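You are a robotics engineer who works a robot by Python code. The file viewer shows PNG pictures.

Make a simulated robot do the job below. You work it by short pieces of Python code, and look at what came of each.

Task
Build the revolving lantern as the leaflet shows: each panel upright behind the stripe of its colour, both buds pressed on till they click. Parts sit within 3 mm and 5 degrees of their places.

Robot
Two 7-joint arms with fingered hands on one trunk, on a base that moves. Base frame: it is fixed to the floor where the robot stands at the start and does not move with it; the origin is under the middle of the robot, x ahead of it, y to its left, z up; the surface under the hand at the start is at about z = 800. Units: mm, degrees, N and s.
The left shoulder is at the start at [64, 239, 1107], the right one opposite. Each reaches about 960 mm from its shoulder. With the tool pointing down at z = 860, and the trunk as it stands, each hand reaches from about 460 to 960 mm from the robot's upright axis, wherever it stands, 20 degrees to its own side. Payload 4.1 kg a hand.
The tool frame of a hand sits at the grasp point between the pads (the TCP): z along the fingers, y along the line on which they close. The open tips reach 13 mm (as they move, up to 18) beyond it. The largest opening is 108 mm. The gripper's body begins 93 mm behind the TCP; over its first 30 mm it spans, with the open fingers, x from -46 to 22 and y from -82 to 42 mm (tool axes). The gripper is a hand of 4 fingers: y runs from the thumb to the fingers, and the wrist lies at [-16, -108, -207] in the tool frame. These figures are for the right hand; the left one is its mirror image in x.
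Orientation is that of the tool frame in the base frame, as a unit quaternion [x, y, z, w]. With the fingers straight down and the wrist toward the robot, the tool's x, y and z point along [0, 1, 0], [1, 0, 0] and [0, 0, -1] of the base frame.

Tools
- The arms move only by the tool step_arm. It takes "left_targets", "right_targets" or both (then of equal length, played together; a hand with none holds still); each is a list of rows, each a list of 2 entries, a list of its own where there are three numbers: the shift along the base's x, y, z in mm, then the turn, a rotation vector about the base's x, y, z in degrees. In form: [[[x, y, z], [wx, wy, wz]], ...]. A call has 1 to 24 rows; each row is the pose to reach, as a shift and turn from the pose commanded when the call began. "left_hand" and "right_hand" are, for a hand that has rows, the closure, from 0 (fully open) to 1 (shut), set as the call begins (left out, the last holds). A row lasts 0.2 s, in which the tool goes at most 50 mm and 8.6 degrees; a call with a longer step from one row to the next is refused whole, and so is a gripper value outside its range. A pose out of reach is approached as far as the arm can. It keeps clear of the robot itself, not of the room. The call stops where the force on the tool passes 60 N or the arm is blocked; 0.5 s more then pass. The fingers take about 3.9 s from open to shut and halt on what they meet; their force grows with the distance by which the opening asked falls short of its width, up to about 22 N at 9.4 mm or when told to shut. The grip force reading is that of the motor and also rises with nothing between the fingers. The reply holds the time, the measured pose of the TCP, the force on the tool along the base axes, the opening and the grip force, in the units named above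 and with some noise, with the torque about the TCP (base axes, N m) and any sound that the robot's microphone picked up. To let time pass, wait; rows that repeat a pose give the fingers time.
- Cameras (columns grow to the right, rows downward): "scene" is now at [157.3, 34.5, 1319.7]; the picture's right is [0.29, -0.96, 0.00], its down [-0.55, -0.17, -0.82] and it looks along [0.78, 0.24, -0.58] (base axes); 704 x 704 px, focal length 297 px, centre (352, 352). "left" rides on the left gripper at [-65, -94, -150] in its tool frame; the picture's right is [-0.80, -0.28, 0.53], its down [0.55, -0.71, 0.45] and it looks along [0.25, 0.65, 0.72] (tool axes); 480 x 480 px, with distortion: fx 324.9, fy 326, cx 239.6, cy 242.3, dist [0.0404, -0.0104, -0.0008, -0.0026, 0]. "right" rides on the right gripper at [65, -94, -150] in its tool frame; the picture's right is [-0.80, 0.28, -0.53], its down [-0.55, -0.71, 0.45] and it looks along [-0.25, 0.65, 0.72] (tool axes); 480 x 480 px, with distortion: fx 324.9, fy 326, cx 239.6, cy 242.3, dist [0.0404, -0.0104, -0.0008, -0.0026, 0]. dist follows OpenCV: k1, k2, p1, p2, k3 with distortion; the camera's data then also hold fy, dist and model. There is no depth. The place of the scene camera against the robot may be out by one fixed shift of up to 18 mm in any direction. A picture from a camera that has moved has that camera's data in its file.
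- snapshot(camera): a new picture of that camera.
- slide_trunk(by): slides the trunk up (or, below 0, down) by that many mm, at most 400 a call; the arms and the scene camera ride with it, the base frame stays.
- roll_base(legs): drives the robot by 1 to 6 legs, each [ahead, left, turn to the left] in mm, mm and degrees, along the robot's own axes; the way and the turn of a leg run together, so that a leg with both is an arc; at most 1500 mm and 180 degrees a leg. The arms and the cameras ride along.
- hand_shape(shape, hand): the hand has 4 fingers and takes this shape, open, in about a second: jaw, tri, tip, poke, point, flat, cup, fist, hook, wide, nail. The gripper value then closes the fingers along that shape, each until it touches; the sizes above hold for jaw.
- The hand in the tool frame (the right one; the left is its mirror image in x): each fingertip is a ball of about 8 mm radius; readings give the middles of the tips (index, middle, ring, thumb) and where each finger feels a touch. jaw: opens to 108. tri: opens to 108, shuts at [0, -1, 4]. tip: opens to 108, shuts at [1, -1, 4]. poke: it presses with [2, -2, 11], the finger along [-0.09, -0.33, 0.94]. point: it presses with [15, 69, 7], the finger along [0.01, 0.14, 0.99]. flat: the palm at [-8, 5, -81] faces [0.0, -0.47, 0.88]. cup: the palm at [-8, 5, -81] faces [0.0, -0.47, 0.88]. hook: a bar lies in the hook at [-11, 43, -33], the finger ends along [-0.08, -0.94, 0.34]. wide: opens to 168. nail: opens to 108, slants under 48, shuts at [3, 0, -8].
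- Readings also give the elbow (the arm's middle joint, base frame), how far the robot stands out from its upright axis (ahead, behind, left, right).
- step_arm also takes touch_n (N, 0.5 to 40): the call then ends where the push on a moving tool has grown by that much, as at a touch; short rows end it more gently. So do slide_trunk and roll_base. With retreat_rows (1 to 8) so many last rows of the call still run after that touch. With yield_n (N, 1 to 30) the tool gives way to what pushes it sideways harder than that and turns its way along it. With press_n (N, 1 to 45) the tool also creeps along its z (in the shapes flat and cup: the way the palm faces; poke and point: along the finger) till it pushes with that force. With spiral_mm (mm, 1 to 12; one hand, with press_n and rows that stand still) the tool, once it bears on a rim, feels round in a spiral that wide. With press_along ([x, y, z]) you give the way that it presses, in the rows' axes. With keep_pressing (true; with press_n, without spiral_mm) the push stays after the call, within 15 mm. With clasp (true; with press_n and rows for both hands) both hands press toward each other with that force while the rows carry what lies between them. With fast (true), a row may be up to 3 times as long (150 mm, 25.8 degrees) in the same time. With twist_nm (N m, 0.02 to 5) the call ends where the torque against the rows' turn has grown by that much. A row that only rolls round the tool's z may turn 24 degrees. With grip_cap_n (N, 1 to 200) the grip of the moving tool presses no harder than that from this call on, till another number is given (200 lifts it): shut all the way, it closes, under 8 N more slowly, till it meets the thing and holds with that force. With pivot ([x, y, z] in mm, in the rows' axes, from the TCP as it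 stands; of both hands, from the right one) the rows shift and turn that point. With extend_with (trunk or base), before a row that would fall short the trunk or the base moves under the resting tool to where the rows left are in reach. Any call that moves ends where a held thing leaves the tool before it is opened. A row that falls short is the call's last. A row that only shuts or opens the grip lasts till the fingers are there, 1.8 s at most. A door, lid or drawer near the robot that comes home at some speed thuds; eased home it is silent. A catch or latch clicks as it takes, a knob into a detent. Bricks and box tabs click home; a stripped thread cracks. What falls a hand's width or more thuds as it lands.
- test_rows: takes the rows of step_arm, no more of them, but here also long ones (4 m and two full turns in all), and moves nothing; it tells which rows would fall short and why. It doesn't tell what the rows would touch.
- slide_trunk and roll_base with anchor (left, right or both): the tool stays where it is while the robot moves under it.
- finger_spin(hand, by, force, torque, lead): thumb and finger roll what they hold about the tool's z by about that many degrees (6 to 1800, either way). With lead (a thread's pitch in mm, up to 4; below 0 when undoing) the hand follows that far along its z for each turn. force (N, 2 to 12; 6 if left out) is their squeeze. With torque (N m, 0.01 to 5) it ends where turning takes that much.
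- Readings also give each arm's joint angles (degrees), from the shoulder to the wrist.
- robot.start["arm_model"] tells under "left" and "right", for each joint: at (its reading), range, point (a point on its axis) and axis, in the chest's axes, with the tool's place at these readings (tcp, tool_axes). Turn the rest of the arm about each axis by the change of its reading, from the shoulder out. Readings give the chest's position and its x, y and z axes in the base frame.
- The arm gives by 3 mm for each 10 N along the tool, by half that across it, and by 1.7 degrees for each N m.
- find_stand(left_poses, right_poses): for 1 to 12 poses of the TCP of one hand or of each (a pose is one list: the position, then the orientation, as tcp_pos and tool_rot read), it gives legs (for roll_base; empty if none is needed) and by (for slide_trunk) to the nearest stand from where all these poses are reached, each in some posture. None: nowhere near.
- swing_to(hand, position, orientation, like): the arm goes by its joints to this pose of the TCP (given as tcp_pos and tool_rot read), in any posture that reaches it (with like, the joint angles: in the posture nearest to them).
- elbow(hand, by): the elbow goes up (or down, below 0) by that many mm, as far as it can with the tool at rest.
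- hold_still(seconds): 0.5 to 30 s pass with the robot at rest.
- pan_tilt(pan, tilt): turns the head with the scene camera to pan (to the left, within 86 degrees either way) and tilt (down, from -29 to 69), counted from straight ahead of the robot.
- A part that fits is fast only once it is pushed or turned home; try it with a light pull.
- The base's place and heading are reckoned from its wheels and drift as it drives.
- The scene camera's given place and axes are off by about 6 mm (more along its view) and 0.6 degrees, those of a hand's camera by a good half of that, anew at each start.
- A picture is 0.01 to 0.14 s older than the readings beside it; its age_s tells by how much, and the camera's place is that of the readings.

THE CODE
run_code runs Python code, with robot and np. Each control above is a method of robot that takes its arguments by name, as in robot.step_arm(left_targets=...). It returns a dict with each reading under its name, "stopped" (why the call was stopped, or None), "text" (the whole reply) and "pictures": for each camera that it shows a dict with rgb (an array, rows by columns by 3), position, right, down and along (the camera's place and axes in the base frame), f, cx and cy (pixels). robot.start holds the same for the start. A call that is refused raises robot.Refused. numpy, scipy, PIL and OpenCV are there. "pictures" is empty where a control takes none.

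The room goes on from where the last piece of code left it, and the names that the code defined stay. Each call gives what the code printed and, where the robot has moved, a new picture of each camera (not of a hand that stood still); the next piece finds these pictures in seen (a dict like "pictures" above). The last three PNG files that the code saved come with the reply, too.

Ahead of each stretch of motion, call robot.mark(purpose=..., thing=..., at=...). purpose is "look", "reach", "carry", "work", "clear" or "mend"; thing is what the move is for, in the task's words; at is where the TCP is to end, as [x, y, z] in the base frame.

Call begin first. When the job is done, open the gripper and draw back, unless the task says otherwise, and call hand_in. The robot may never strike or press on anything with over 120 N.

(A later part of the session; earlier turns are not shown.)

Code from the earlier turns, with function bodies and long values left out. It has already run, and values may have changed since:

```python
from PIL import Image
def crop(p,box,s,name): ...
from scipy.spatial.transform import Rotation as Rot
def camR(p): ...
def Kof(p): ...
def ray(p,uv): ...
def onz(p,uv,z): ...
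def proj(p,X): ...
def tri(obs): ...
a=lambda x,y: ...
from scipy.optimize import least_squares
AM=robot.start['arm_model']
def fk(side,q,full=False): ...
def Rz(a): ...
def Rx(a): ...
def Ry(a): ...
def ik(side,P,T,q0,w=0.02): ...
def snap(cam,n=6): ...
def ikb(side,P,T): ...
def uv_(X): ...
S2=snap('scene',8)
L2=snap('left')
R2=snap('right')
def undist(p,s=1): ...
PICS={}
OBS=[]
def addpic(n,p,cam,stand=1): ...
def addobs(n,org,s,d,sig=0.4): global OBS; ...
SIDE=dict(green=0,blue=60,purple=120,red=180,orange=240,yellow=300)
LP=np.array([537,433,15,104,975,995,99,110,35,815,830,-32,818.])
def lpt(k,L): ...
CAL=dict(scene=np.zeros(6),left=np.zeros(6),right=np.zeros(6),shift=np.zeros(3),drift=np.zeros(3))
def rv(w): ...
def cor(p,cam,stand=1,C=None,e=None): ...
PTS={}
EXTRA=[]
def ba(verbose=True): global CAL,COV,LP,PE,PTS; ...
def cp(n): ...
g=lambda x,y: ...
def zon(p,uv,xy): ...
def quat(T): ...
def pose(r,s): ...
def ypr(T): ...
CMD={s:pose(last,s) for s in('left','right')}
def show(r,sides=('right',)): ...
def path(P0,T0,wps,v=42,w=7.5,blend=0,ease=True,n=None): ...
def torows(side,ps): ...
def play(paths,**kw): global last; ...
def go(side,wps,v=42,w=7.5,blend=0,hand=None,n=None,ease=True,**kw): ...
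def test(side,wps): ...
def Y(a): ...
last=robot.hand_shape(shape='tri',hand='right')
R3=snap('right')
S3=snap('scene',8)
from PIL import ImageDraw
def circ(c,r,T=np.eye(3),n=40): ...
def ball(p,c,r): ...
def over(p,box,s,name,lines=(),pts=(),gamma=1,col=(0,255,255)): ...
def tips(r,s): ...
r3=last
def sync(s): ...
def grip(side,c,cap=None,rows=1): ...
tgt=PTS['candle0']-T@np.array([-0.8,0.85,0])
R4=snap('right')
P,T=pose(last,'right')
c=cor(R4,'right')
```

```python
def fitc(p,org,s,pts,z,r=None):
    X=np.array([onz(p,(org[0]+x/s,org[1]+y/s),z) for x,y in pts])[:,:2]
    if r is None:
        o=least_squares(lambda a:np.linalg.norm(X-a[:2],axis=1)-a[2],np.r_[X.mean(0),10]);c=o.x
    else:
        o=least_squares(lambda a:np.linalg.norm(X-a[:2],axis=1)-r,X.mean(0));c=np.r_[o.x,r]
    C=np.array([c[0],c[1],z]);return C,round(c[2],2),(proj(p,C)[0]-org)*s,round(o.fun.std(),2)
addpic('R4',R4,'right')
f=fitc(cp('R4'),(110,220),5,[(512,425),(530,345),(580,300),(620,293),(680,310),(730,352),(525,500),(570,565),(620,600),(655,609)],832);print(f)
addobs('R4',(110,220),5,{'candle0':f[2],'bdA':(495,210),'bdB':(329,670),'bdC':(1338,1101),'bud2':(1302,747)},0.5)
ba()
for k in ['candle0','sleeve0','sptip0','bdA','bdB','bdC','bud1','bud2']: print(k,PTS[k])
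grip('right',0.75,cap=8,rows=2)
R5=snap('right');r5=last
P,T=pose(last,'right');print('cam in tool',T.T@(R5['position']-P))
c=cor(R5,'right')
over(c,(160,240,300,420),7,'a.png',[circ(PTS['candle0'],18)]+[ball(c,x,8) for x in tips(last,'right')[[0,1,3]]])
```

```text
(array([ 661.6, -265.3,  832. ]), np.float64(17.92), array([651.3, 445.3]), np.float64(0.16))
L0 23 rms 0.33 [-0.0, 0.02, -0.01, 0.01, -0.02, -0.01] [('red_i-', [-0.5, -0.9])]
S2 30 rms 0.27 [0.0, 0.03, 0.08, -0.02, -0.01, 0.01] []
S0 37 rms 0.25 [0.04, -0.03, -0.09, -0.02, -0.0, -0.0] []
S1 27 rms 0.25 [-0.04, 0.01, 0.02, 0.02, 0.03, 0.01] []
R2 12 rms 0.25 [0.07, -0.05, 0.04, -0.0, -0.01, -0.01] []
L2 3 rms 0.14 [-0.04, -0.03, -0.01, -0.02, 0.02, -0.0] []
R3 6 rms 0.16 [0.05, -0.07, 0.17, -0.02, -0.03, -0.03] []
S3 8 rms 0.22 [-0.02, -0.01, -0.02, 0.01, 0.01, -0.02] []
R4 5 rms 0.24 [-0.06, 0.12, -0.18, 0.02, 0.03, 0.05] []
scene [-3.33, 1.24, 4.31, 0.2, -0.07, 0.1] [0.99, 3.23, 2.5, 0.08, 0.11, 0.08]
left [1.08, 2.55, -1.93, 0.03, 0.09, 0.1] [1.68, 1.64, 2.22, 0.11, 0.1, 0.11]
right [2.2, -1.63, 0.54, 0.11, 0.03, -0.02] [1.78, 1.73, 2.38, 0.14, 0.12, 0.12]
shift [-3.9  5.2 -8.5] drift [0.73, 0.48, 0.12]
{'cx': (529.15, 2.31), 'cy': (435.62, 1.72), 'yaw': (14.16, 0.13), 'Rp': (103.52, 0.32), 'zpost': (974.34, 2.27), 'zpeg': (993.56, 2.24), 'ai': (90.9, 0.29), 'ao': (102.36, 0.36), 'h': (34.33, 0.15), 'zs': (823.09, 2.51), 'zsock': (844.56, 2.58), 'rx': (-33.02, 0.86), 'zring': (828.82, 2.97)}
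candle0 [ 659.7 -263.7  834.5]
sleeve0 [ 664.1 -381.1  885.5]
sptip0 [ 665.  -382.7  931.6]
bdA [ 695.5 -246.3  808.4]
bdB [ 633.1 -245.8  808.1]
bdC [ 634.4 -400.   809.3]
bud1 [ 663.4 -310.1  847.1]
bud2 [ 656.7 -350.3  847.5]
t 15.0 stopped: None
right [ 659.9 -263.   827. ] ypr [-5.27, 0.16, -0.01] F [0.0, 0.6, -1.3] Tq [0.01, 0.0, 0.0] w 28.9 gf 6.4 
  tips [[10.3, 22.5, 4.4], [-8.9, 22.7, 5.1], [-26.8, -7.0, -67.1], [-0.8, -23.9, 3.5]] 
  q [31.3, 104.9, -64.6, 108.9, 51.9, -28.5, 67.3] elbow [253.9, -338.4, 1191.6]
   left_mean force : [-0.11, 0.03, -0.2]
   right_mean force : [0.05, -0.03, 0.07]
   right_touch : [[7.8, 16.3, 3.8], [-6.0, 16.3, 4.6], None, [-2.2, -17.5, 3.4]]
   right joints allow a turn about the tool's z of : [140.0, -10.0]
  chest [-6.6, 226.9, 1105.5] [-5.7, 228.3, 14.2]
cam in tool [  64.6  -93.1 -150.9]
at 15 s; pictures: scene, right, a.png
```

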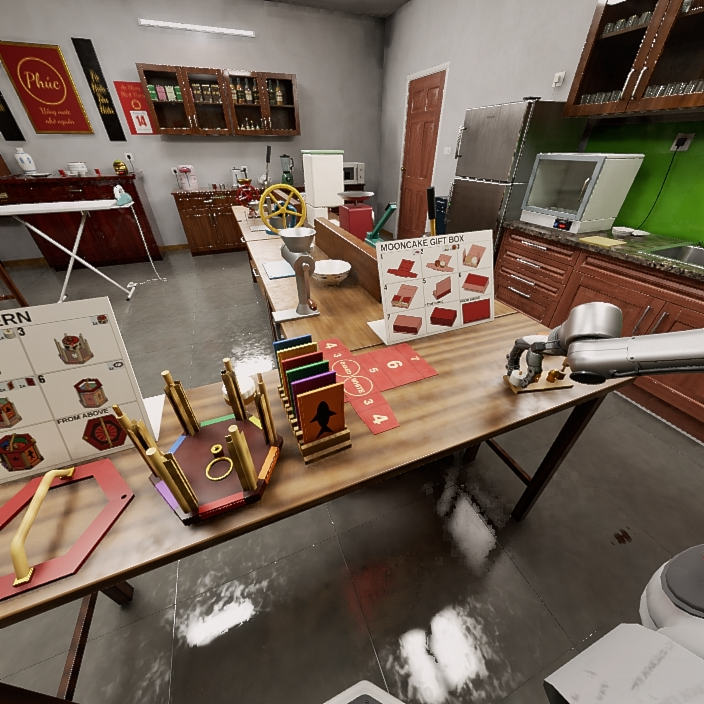

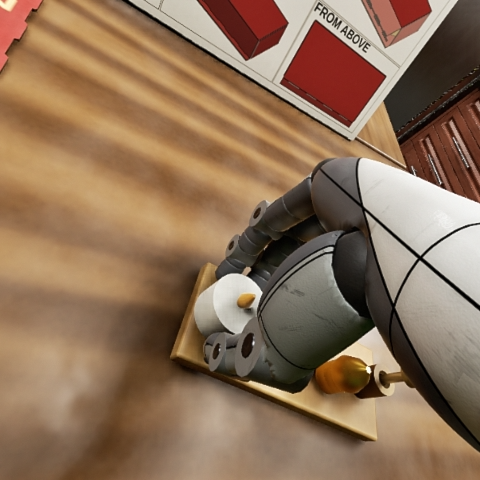

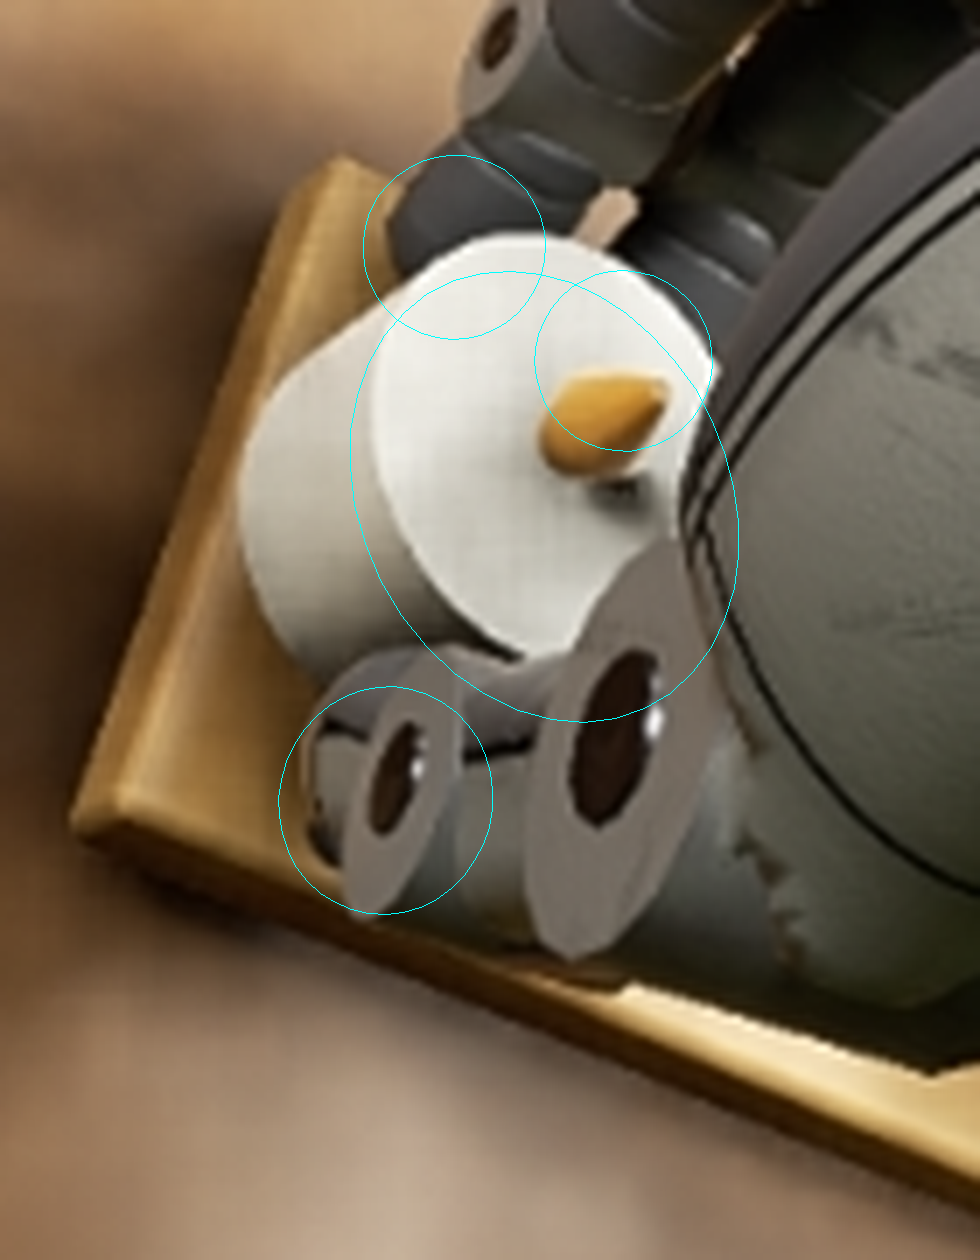

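```python
addpic('R5',R5,'right')
f=fitc(cp('R5'),(160,240),7,[(371,410),(385,325),(430,262),(520,232),(600,252),(670,305),(715,370),(385,500),(430,580),(480,630),(520,655)],834.5);print(f)
P,T=pose(r5,'right');print('candle in tool by camera',T.T@(f[0]-P))
def chain(r,side,q=None):
    q=r[side+'_joint angles'] if q is None else q
    m=AM[side];R=np.eye(3);t=np.zeros(3);pts=[];axs=[]
    for i in range(7):
        p=np.array(m['point'][i]);ax=np.array(m['axis'][i]);ax=ax/np.linalg.norm(ax)
        pts.append(R@p+t);axs.append(R@ax)
        Ri=Rot.from_rotvec(ax*np.radians(q[i]-m['at'][i])).as_matrix();t=R@(p-Ri@p)+t;R=R@Ri
    C=np.array(r['chest axes']).T;o=np.array(r['chest position'])
    return np.array(pts)@C.T+o,np.array(axs)@C.T,C@(R@np.array(m['tcp'])+t)+o,C@R@np.array(m['tool_axes']).T
def frame(a):
    a=np.array(a,float)/np.linalg.norm(a);x=np.cross(a,[.1,.2,1]);x/=np.linalg.norm(x);return np.array([x,np.cross(a,x),a]).T
def wr_lines(r,side):
    pts,axs,P,T=chain(r,side);Pm,Tm=pose(r,side);d=Pm-P;pts=pts+d
    W=pts[5];print(side,'fk err',d,'wrist in tool',Tm.T@(W-Pm),'ax7',Tm.T@axs[6]*10,'ax6',axs[5]*10)
    L=[circ(W+axs[5]*k,40,frame(axs[5])) for k in(-70,0,70)]+[np.array([W-axs[5]*70,W+axs[5]*70]),np.array([pts[4],W]),np.array([W,Pm])]
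    h=Tm@np.array([0,.606,.795]);L+=[circ(W+h*k,35,frame(h)) for k in(55,90)]
    return L
over(cp('S0'),(340,20,560,300),4.5,'a.png',wr_lines(robot.start,'right'))
over(cp('S1'),(270,100,450,310),6,'b.png',wr_lines(robot.start,'left'),gamma=.7)
over(cp('S3'),(500,225,704,370),7,'c.png',wr_lines(r3,'right'),gamma=.7)
```

```text
(array([ 663.7, -264. ,  834.5]), np.float64(17.89), array([567.1, 442.8]), np.float64(0.11))
candle in tool by camera [-0.6  3.9 -7.5]
right fk err [ 2.8  2.6 -3.3] wrist in tool [ -16.7 -108.8 -206.6] ax7 [0. 6. 8.] ax6 [ 7.8 -1.8  5.9]
left fk err [ 4.   3.  -3.7] wrist in tool [  15.8 -108.6 -206.9] ax7 [-0. -6. -8.] ax6 [-3.9 -8.7 -2.9]
right fk err [2.6 4.4 0.4] wrist in tool [ -17.  -108.5 -206.7] ax7 [0. 6. 8.] ax6 [ 5.7 -6.8  4.7]
at 15 s; pictures: a.png, b.png, c.png
```

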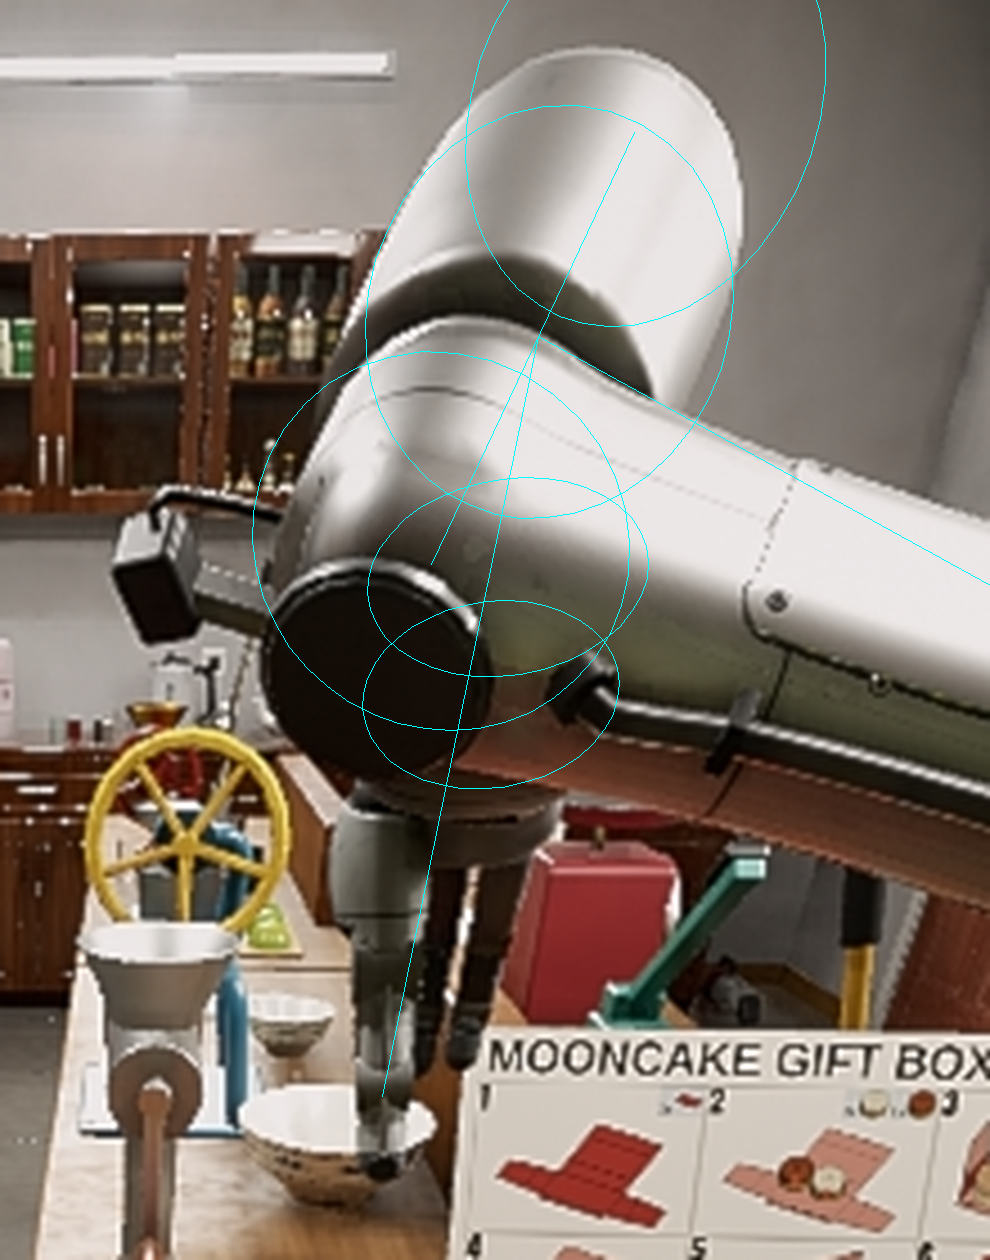

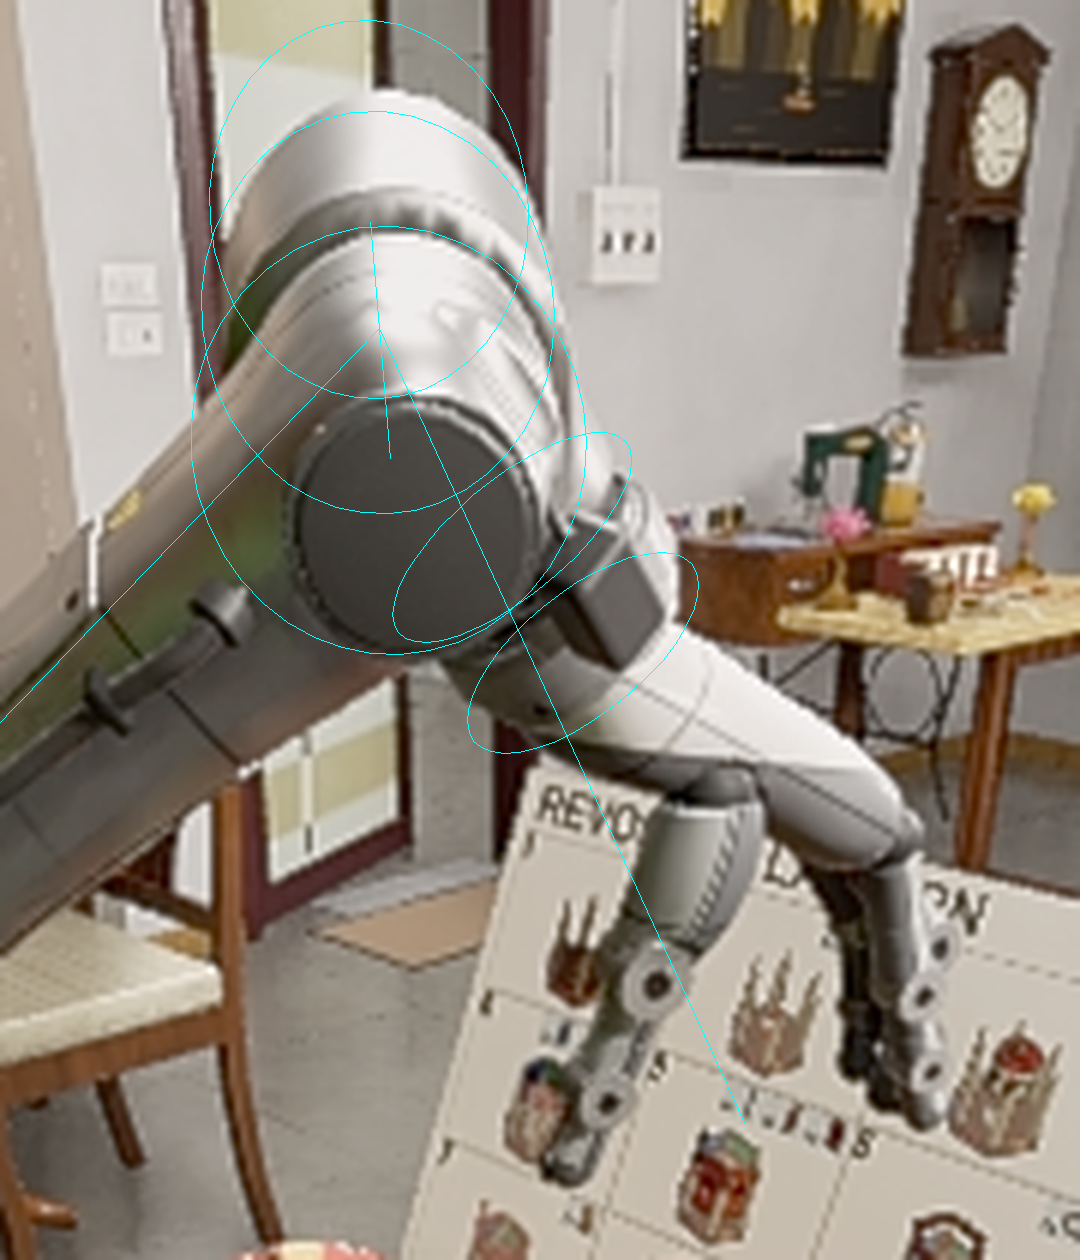

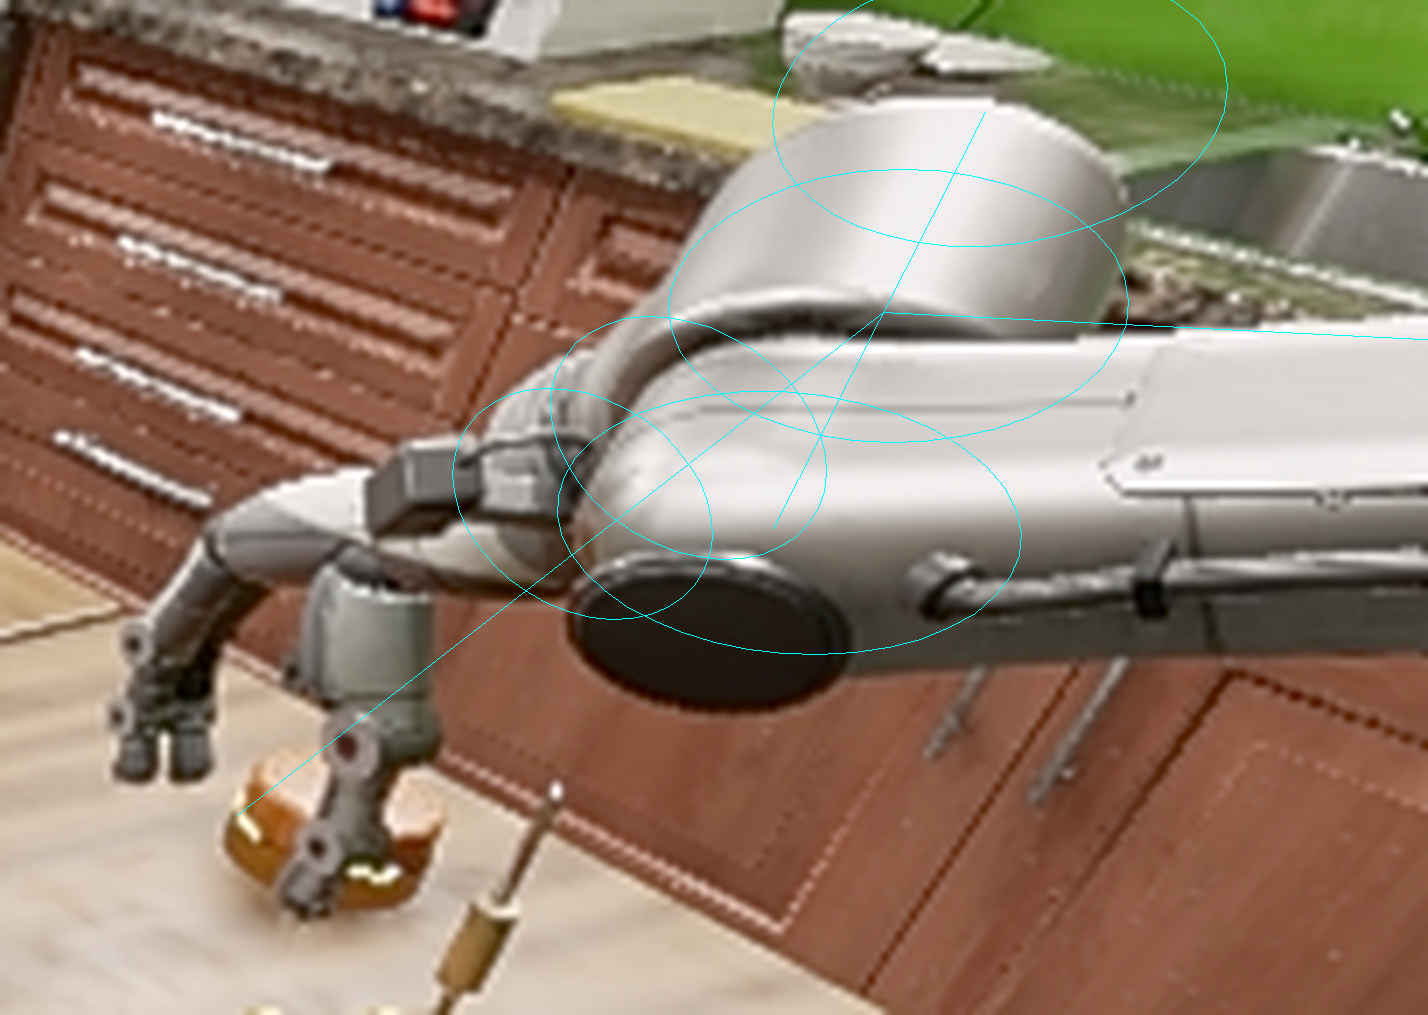

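```python
def hand_spheres(side):
    W=np.array([-16.7,-108.7,-206.7]);h=np.array([0,.606,.795]);S=[('wrist',W,42)]+[('fl%d'%k,W+h*k,r) for k,r in[(30,38),(55,36),(75,33),(90,30)]]
    for t in np.linspace(0,1,5):
        for x in(-29,-12,5): S.append(('palm',np.array([x,-50+75*t,-128+48*t]),17))
    S+=[('thb',np.array([0,-38,-85.]),23),('thb',np.array([-2,-40,-60.]),21),('cam',np.array([68,-102,-159.]),20)]+[('brk',np.array([68,-102,-162.])*(1-t)+np.array([10,-85,-168.])*t,12) for t in(.3,.6)]
    return [(n,c*[1 if side=='right' else -1,1,1],r) for n,c,r in S]
def ik_near(r,side,P,T,q0=None):
    q0=np.array(r[side+'_joint angles'] if q0 is None else q0,float);rg=np.array(AM[side]['range'])
    d=pose(r,side)[0]-chain(r,side)[2]
    def f(q):
        _,_,p,t=chain(r,side,q);return np.r_[p+d-P,np.degrees(Rot.from_matrix(t@T.T).as_rotvec())*3,0.01*(q-q0)]
    s=least_squares(f,np.clip(q0,rg[:,0]+.1,rg[:,1]-.1),bounds=(rg[:,0],rg[:,1]),max_nfev=30);return s.x
def body(r,side,P,T,q):
    S=[(n,P+T@c,rad) for n,c,rad in hand_spheres(side)]
    pts,axs,p,t=chain(r,side,q);pts=pts+(P-p);W=pts[5];a=axs[5]*(-1 if side=='right' else 1)
    S+=[('cap',W+a*70,36),('cap2',W+a*92,28)]
    for t in np.linspace(.1,1,10): S.append(('fore',(W+a*70)*(1-t)+t*(pts[4]+a*15),36+10*t))
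    S.append(('elbow',pts[3],70));return S
def obst():
    O=[]
    for a in range(30,360,60):
        p=lpt('P%d'%a,LP)
        O+=[('P%d'%a,p-[0,0,k],7) for k in range(3,25,5)]
        inn=p+(np.r_[LP[:2],p[2]]-p)*.07
        O+=[('G%d'%a,inn-[0,0,k],16) for k in range(34,150,8)]
    for k in('pegL','pegR'): O+=[(k,lpt(k,LP)-[0,0,z],4) for z in(2,8,14)]
    for c in SIDE:
        if c+'L' in PTS and c not in DONE:
            O+=[(c,PTS[c+'L']*t+PTS[c+'R']*(1-t)-[0,0,3],4) for t in np.linspace(0,1,8)]
    return O
DONE=set()
def clear(r,side,P,T,q=None,k=4):
    P=np.array(P,float)
    if q is None: q=ik_near(r,side,P,T)
    out={}
    O=obst()
    for n,c,rad in body(r,side,P,T,q):
        for m,o,ro in O:
            d=np.linalg.norm(c-o)-rad-ro
            if d<out.get((n,m),1e9): out[(n,m)]=d
    return [(a,b,round(float(d))) for (a,b),d in sorted(out.items(),key=lambda x:x[1])[:k]]
ring=lpt('ring',LP);ring[2]=841.5
C=np.array(last['chest axes']).T
for yaw in(-60,0,10,55,60,65,70,75,80):
    T=Y(LP[2]+yaw);q,e,mg=ikb('right',C.T@(ring-last['chest position']),C.T@T)
    print(yaw,q,round(mg),chain(last,'right',q)[0][3],clear(last,'right',ring,T,q,6))
```

```text
-60 [102.   13.4 -97.3 102.4  87.  -99.3 167.4] 5 [ 478.1  186.  1185.9] [('fl75', 'P150', -19), ('fl90', 'P150', -16), ('fl55', 'P150', -9), ('fl90', 'G150', -7), ('thb', 'G150', -5), ('fl75', 'G150', -1)]
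0 [ 91.2  27.7 -96.6 121.1  47.3 -84.9 120.4] 23 [ 515.6   78.6 1142.6] [('fl90', 'P210', -1), ('palm', 'G210', -1), ('fl75', 'P210', 0), ('palm', 'P210', 0), ('fl90', 'G210', 2), ('fl55', 'P210', 9)]
10 [ 75.6  28.2 -82.5 121.3  38.3 -90.9  99.5] 23 [ 512.1   43.9 1046.7] [('fl75', 'P210', -10), ('fl90', 'P210', -10), ('palm', 'P210', -5), ('fl90', 'G210', -3), ('palm', 'G210', -1), ('fl55', 'P210', 0)]
55 [ 70.1  36.3 -75.5 120.2  48.3 -62.2  48.7] 24 [ 508.3  -19.8 1033.8] [('thb', 'G210', -6), ('fl75', 'P210', -1), ('palm', 'G210', 2), ('fl90', 'P210', 3), ('fl90', 'G210', 3), ('palm', 'P210', 4)]
60 [ 69.8  36.7 -74.5 119.5  51.9 -60.1  41.8] 25 [ 507.9  -22.5 1033.4] [('thb', 'G210', -4), ('palm', 'G210', 4), ('fl75', 'P210', 5), ('palm', 'P210', 5), ('fl90', 'G210', 7), ('fl90', 'P210', 7)]
65 [ 69.6  36.8 -73.3 118.5  56.  -58.4  34.6] 25 [ 507.7  -24.1 1032.9] [('thb', 'G210', -2), ('palm', 'G210', 6), ('palm', 'P210', 8), ('fl75', 'P210', 10), ('fl90', 'G210', 11), ('fl90', 'P210', 12)]
70 [ 68.9  36.7 -71.5 117.4  60.3 -57.6  26.8] 27 [ 506.9  -24.4 1029.7] [('thb', 'G210', 0), ('palm', 'G210', 8), ('palm', 'P210', 11), ('fl55', 'pegR', 12), ('fl90', 'G210', 14), ('fl75', 'P210', 15)]
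75 [ 69.4  36.8 -70.9 116.2  65.2 -56.3  19.5] 28 [ 507.7  -23.9 1033. ] [('thb', 'G210', 3), ('fl55', 'pegR', 7), ('palm', 'G210', 11), ('fl30', 'pegR', 11), ('fl55', 'P270', 13), ('fl75', 'P270', 13)]
80 [ 69.4  36.5 -69.8 114.8  70.1 -56.1  11.8] 29 [ 507.9  -22.2 1033.3] [('fl55', 'pegR', 2), ('fl30', 'pegR', 5), ('thb', 'G210', 6), ('fl55', 'P270', 9), ('fl75', 'P270', 10), ('fl75', 'pegR', 10)]
at 15 s; pictures: none, as the robot has not moved
```

```python
P5,T5=pose(r5,'right')
uvc=np.array([160+567.1/7,240+442.8/7])
def inhand(pic,uv,P,T,xyz,sig):
    def g(C,L,Pp):
        q=cor(PICS[pic]['p'],PICS[pic]['cam'],1,C);X=P+T@np.array(xyz);d=ray(q,uv);e=X-q['position'];return (e-d*(e@d))/sig
    return g
EXTRA.append(inhand('R5',uvc,P5,T5,[0.7,0.2,-7.5],1.2));ba(False);print(CAL['right'])
ring=lpt('ring',LP);T=Y(LP[2]+72)
robot.mark(purpose="carry",thing="the candle",at=[ring[0],ring[1],842])
P0,T0=CMD['right']
wps=[(P0+[0,0,60],T0),([650,-150,1010],Y(8)),([570,200,1045],Y(60)),([ring[0],ring[1],1035],T)]
test('right',wps)
go('right',wps,blend=25,v=46,w=8)
R6=snap('right');r6=last;S6=snap('scene',8);addpic('R6',R6,'right');addpic('S6',S6,'scene')
P,T=pose(last,'right');print('cam in tool',T.T@(R6['position']-P))
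LK=['P30','P90','P150','P210','P270','P330','pegL','pegR','sock','ring']+[c+'_'+e for c in SIDE for e in('i+','i-','o+','o-')]
over(cp('R6'),(0,150,330,480),4,'a.png',pts=[lpt(k,LP) for k in LK])
```

```text
{'cx': (527.02, 1.73), 'cy': (435.85, 1.15), 'yaw': (14.11, 0.12), 'Rp': (103.31, 0.29), 'zpost': (974.19, 2.21), 'zpeg': (993.37, 2.19), 'ai': (90.72, 0.27), 'ao': (102.16, 0.33), 'h': (34.27, 0.14), 'zs': (823.18, 2.46), 'zsock': (844.63, 2.54), 'rx': (-32.96, 0.86), 'zring': (828.94, 2.93)}
[ 0.7 -0.2 -0.3  0.1  0.   0. ]
every row is in reach
right fingertips at the last pose, as now bent (base frame): [[487.0, 450.0, 1030.0], [506.0, 449.0, 1029.0], [522.0, 419.0, 1101.0], [495.0, 403.0, 1031.0]]
t 20.3 stopped: None
right [ 495.6  426.5 1034.3] ypr [85.99, 0.12, 0.23] F [-0.2, -0.2, -0.3] Tq [0.03, 0.01, -0.01] w 29.8 gf 7.2 
  tips [[9.3, 22.2, 4.1], [-11.2, 21.5, 5.1], [-27.1, -4.4, -71.0], [-0.8, -23.9, 3.5]] 
  q [84.7, 41.2, -56.3, 118.3, 84.9, -68.7, 24.6] elbow [516.6, -14.8, 1149.6]
   right_touch : [[7.2, 15.4, 4.1], [-7.2, 16.8, 4.5], None, [-2.2, -17.6, 3.1]]
   right joints allow a turn about the tool's z of : [160.0, -180.0]
  chest [-6.0, 230.7, 1104.6] [-5.7, 228.3, 14.2]
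cam in tool [  64.2  -93.6 -149. ]
at 20 s; pictures: scene, right, a.png
```

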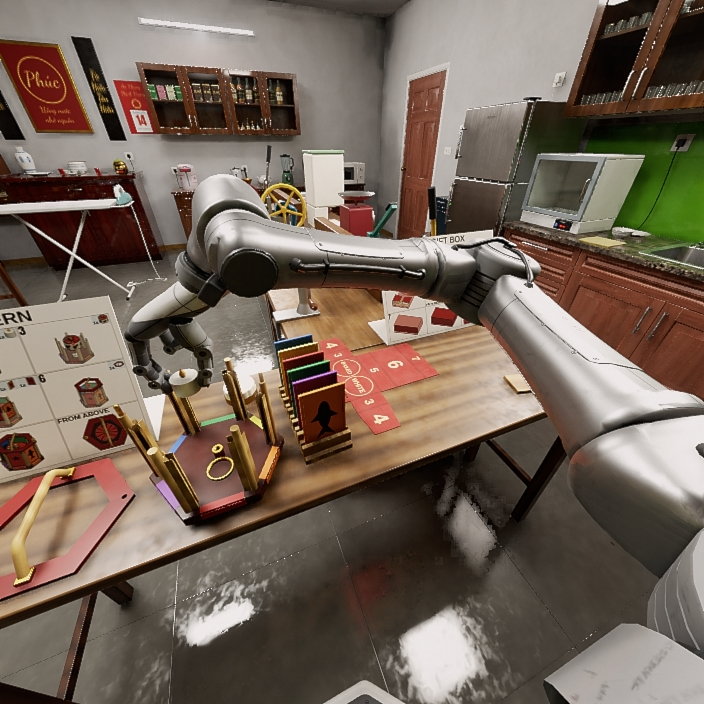

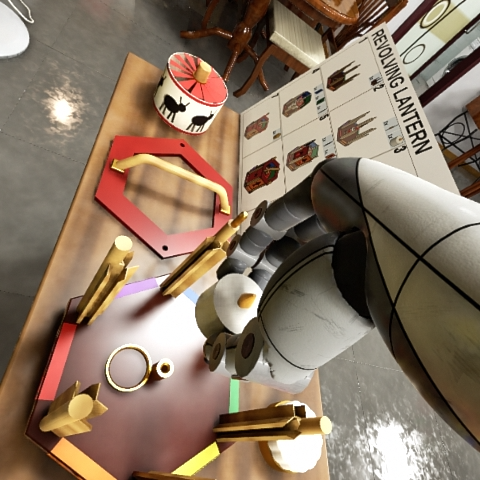

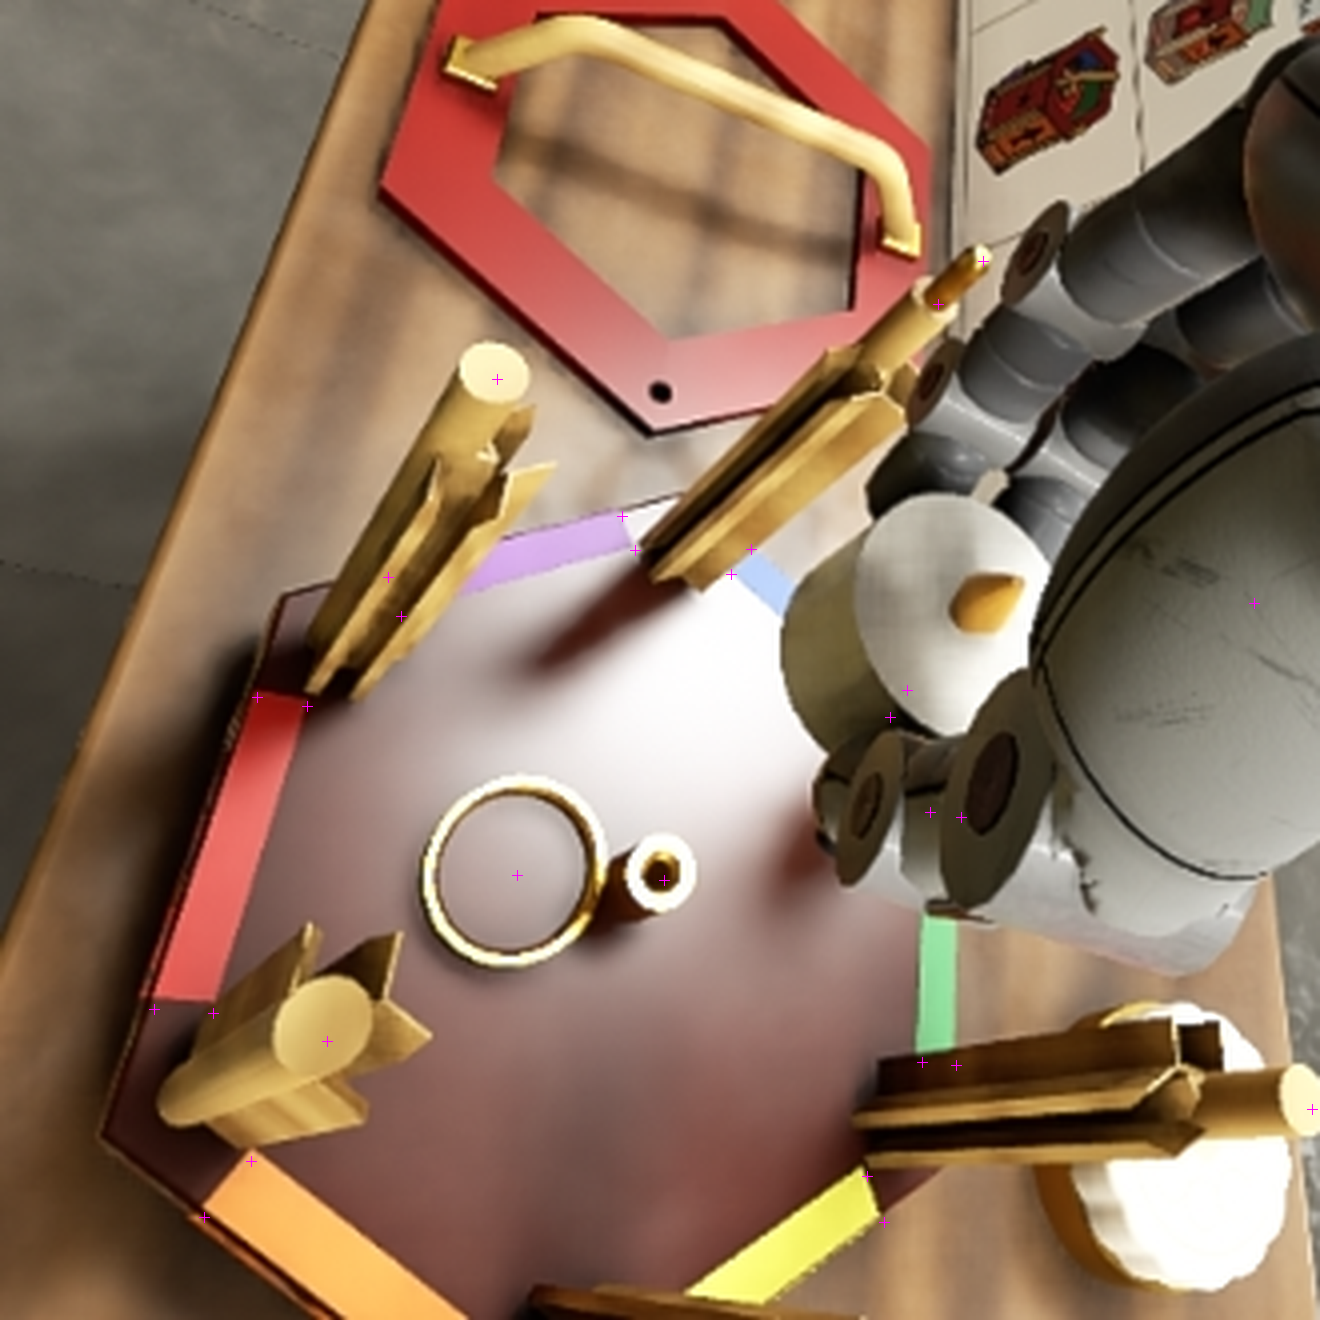

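```python
addobs('R6',(0,150),4,{'P150':(494,372),'pegL':(981,256),'P210':(323,1026),'P330':(1305,1100),'sock':(661,873),'ring':(513,870),'red_i-':(305,699),'red_o-':(256,692),'red_i+':(214,1002),'red_o+':(154,999),'orange_i-':(251,1150),'orange_o-':(204,1204),'yellow_i+':(863,1165),'yellow_o+':(879,1210),'purple_o-':(620,512),'purple_i-':(632,545),'green_i-':(917,1052),'holeR':(660,391),'g210ro':(310,922),'g210ri':(402,931),'g210oi':(432,1036),'g150ri':(504,472),'g150pi':(557,462),'g150po':(536,405)})
addobs('L0',(240,80),4.5,{'g150po':(563,966),'g150pi':(580,906),'g150ri':(663,878),'g210ro':(1060,613),'g210ri':(999,582),'g210oi':(966,543)})
ba()
def loc(X,a=0): return Rz(-LP[2]-a)@(np.array(X)-[LP[0],LP[1],0])
for k,a in [('g210ro',180),('g210ri',180),('g210oi',240),('g150ri',180),('g150pi',120),('g150po',120)]: print(k,loc(PTS[k],a))
c=cp('R6')
for n,uv,a in [('red outer rail',(313,693),180),('red inner rail',(357,700),180),('yel outer',(870,1163),300),('yel inner',(855,1118),300),('purple outer',(642,548),120),('purple inner',(655,580),120)]: print(n,loc(onz(c,(uv[0]/4,150+uv[1]/4),LP[9]),a))
print('ring outer',fitc(c,(0,150),4,[(419,870),(513,774),(607,868),(510,967)],LP[12]),'inner',fitc(c,(0,150),4,[(437,870),(513,793),(592,868),(510,951)],LP[12]))
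print('sock',fitc(c,(0,150),4,[(626,873),(661,833),(697,873),(659,913)],LP[10]),fitc(c,(0,150),4,[(642,873),(661,853),(680,873),(659,893)],LP[10]))
print('post',fitc(c,(0,150),4,[(273,1035),(330,976),(372,1018),(315,1077)],LP[4]))
P,T=pose(r6,'right');c=cp('S6')
over(c,(100,160,320,420),5,'a.png',[ball(c,x,r) for n,x,r in body(r6,'right',P,T,r6['right_joint angles']) if n not in('palm',)],gamma=.7)
```

```text
L0 29 rms 0.74 [0.0, 0.04, 0.01, 0.0, -0.01, -0.01] [('pegR', [1.2, 0.4]), ('P210', [1.5, 0.4]), ('P150', [1.0, 0.9]), ('g210ro', [-2.3, -1.0]), ('g210ri', [-3.2, -1.4]), ('g210oi', [1.1, 0.5])]
S2 30 rms 0.28 [-0.01, 0.04, 0.08, -0.01, -0.02, 0.01] []
S0 37 rms 0.26 [0.05, -0.06, -0.07, -0.04, -0.01, -0.01] []
S1 27 rms 0.26 [-0.05, 0.03, -0.01, 0.02, 0.04, 0.01] []
R2 12 rms 0.29 [0.1, -0.02, -0.06, 0.05, 0.02, -0.01] []
L2 3 rms 0.15 [-0.05, -0.04, -0.02, -0.02, 0.03, 0.0] []
R3 6 rms 0.16 [0.05, 0.02, 0.13, 0.01, -0.02, -0.03] []
S3 8 rms 0.22 [-0.01, -0.0, -0.01, 0.01, 0.01, -0.01] []
R4 5 rms 0.23 [-0.06, 0.04, -0.15, 0.01, 0.02, 0.04] []
R6 24 rms 0.60 [-0.02, -0.05, 0.1, 0.02, -0.09, -0.01] [('P210', [1.8, -0.1]), ('g210ro', [-1.8, 0.2]), ('g210ri', [-2.6, 0.3])]
scene [-3.54, 1.4, 3.76, 0.18, -0.05, 0.08] [0.96, 3.22, 2.45, 0.08, 0.1, 0.07]
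left [0.61, 3.19, -2.32, -0.13, 0.28, 0.07] [1.25, 1.36, 1.59, 0.11, 0.1, 0.1]
right [-0.45, -0.69, -2.7, 0.03, 0.21, -0.07] [0.79, 0.77, 1.23, 0.09, 0.09, 0.1]
shift [-5.7  6.7 -8.4] drift [0.32, 1.25, 0.1]
{'cx': (525.55, 0.59), 'cy': (436.27, 0.56), 'yaw': (14.16, 0.11), 'Rp': (103.27, 0.23), 'zpost': (975.15, 1.48), 'zpeg': (994.48, 1.48), 'ai': (90.51, 0.21), 'ao': (101.89, 0.24), 'h': (34.16, 0.11), 'zs': (824.3, 1.62), 'zsock': (845.55, 1.7), 'rx': (-32.72, 0.51), 'zring': (828.95, 1.97)}
g210ro [ 95.4  38.6 968.7]
g210ri [ 83.4  38.7 968.5]
g210oi [ 78.6 -36.3 952.5]
g150ri [ 82.7 -37.9 965.5]
g150pi [ 78.6  36.  951.7]
g150po [ 91.3  35.9 951.4]
red outer rail [ 89.4 -35.9 824.3]
red inner rail [ 79.  -36.  824.3]
yel outer [ 91.   36.4 824.3]
yel inner [ 79.6  36.8 824.3]
purple outer [ 88.9 -36.9 824.3]
purple inner [ 78.2 -37.1 824.3]
ring outer (array([494.2, 428.6, 828.9]), np.float64(23.23), array([516.8, 866.9]), np.float64(0.16)) inner (array([494.5, 428.1, 828.9]), np.float64(19.08), array([517. , 869.4]), np.float64(0.21))
sock (array([525.7, 436.2, 845.5]), np.float64(9.56), array([662.1, 872.4]), np.float64(0.06)) (array([525.6, 436.1, 845.5]), np.float64(4.95), array([661.2, 872.9]), np.float64(0.13))
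post (array([450.7, 364.1, 975.1]), np.float64(5.93), array([ 323.6, 1025.5]), np.float64(0.02))
at 20 s; pictures: a.png
```

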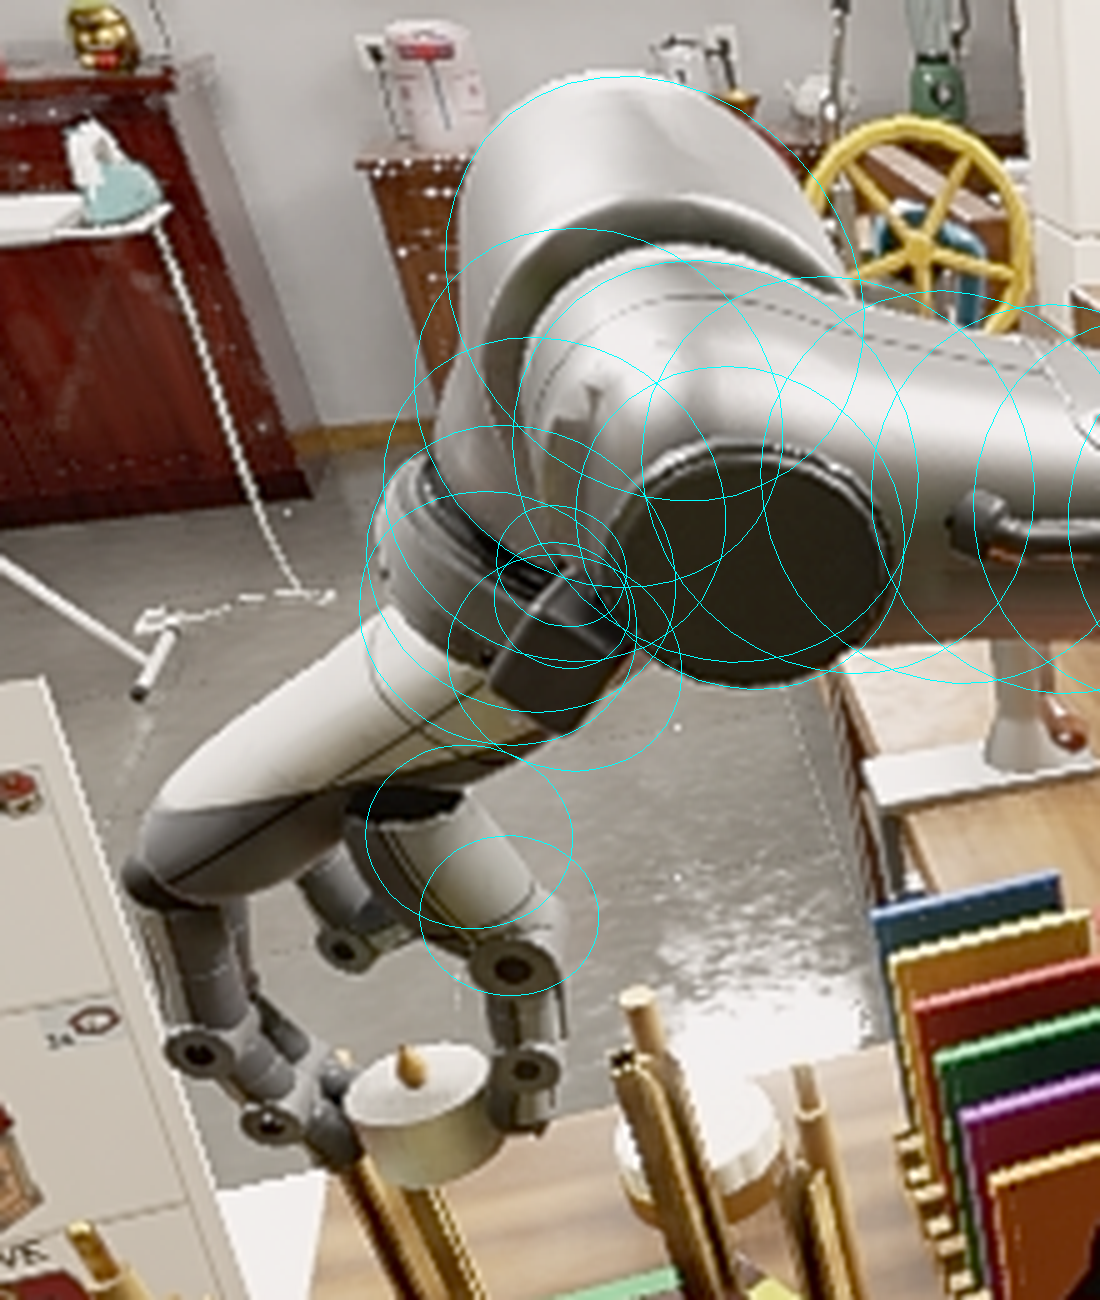

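```python
OBS=[o for o in OBS if o[1] not in('g210ro','g210ri','g150ri')]
EXTRA.append(lambda C,L,P:(P['bdA'][2]-P['bdC'][2],P['bdA'][2]-P['bdB'][2],P['holeL'][2]-P['holeR'][2]))
ba()
for k,a in [('g210oi',240),('g150pi',120),('g150po',120)]: print(k,loc(PTS[k],a))
def wl(q,a=0): return Rz(LP[2]+a)@np.array(q,float)+[LP[0],LP[1],0]
def rails():
    L=[]
    for a in range(0,360,60):
        for s in(1,-1):
            for ap,ab in((78.6,81.5),(91.3,88.5)): L.append(np.array([wl([ap,s*45,952],a),wl([ap,s*36,952],a),wl([ab,s*36,944],a),wl([ab,s*36,LP[9]],a)]))
    return L
over(cp('R6'),(0,150,330,480),4,'a.png',rails())
over(cp('L0'),(240,80,480,360),4.5,'b.png',rails())
P,T=pose(r6,'right');ring=lpt('ring',LP);print(ring)
for yaw in(68,72,76):
  for z in(900,870,841): print(yaw,z,clear(r6,'right',[ring[0],ring[1],z],Y(LP[2]+yaw),None,5))
f=fitc(cp('R6'),(0,150),4,[(854,590),(866,535),(900,502),(940,492),(990,507),(1030,540),(865,650),(895,700),(935,735)],P[2]+7.5);print(f,T.T@(f[0]-P))
X=tri([(cp('R6'),(f[2][0]/4,150+f[2][1]/4)),(cp('S6'),(100+418/5,160+1086/5))]);print(X,T.T@(X[0]-P))
```

```text
L0 26 rms 0.32 [-0.01, 0.03, -0.01, 0.01, -0.02, -0.01] [('red_i-', [-0.5, -1.0])]
S2 30 rms 0.28 [-0.01, 0.04, 0.08, -0.03, -0.01, 0.02] []
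S0 37 rms 0.26 [0.06, -0.04, -0.08, -0.03, -0.01, -0.01] []
S1 27 rms 0.25 [-0.05, 0.01, 0.0, 0.03, 0.04, 0.01] []
R2 12 rms 0.27 [0.08, -0.02, -0.07, 0.03, -0.02, -0.01] []
L2 3 rms 0.14 [-0.06, -0.04, -0.02, -0.02, 0.03, -0.0] []
R3 6 rms 0.15 [0.07, -0.03, 0.17, -0.01, -0.03, -0.02] []
S3 8 rms 0.21 [-0.01, -0.01, -0.01, 0.01, 0.01, -0.02] []
R4 5 rms 0.24 [-0.1, 0.08, -0.19, 0.02, 0.03, 0.04] []
R6 21 rms 0.23 [0.03, -0.03, 0.14, -0.02, -0.04, -0.01] []
scene [-3.32, 1.34, 4.02, 0.17, -0.04, 0.09] [0.96, 3.22, 2.45, 0.08, 0.1, 0.07]
left [1.72, 3.98, -3.15, -0.02, 0.13, 0.13] [1.25, 1.35, 1.59, 0.11, 0.1, 0.1]
right [0.63, -0.3, -2.01, -0.0, 0.03, -0.05] [0.79, 0.78, 1.24, 0.09, 0.09, 0.1]
shift [-5.9  6.6 -8.5] drift [0.13, 0.68, 0.11]
{'cx': (525.54, 0.59), 'cy': (435.79, 0.56), 'yaw': (14.15, 0.11), 'Rp': (103.24, 0.23), 'zpost': (974.93, 1.49), 'zpeg': (994.13, 1.49), 'ai': (90.54, 0.21), 'ao': (101.88, 0.24), 'h': (34.14, 0.11), 'zs': (823.88, 1.63), 'zsock': (845.13, 1.7), 'rx': (-32.73, 0.51), 'zring': (828.46, 1.97)}
g210oi [ 78.5 -36.2 952.5]
g150pi [ 78.6  35.9 951. ]
g150po [ 91.3  35.8 950.6]
[493.8 427.8 828.5]
68 900 [('thb', 'G210', 6), ('thb', 'P210', 17), ('palm', 'G150', 38), ('thb', 'G270', 39), ('fl90', 'pegR', 40)]
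68 870 [('thb', 'G210', 2), ('thb', 'P210', 16), ('palm', 'P210', 19), ('fl75', 'pegR', 24), ('fl90', 'P210', 25)]
68 841 [('thb', 'G210', -1), ('palm', 'G210', 6), ('palm', 'P210', 10), ('fl90', 'G210', 12), ('fl75', 'P210', 13)]
72 900 [('thb', 'G210', 8), ('thb', 'P210', 19), ('palm', 'G150', 37), ('thb', 'G270', 37), ('fl90', 'pegR', 38)]
72 870 [('thb', 'G210', 4), ('thb', 'P210', 18), ('fl75', 'pegR', 21), ('palm', 'P210', 21), ('fl55', 'pegR', 23)]
72 841 [('thb', 'G210', 1), ('palm', 'G210', 8), ('fl55', 'pegR', 9), ('palm', 'P210', 13), ('fl30', 'pegR', 14)]
76 900 [('thb', 'G210', 11), ('thb', 'P210', 21), ('thb', 'G270', 35), ('palm', 'G150', 36), ('fl90', 'pegR', 36)]
76 870 [('thb', 'G210', 6), ('fl75', 'pegR', 18), ('fl55', 'pegR', 20), ('thb', 'P210', 20), ('fl90', 'pegR', 23)]
76 841 [('thb', 'G210', 4), ('fl55', 'pegR', 5), ('fl30', 'pegR', 9), ('palm', 'G210', 11), ('fl55', 'P270', 11)]
(array([ 495.7,  425.4, 1041.8]), np.float64(17.82), array([966.7, 613.5]), np.float64(0.19)) [-0.1 -1.1 -7.5]
(array([ 496.8,  426.8, 1039.5]), [array([-0.,  0.]), array([-0.,  0.])]) [-1.2  0.4 -5.2]
at 20 s; pictures: a.png, b.png
```

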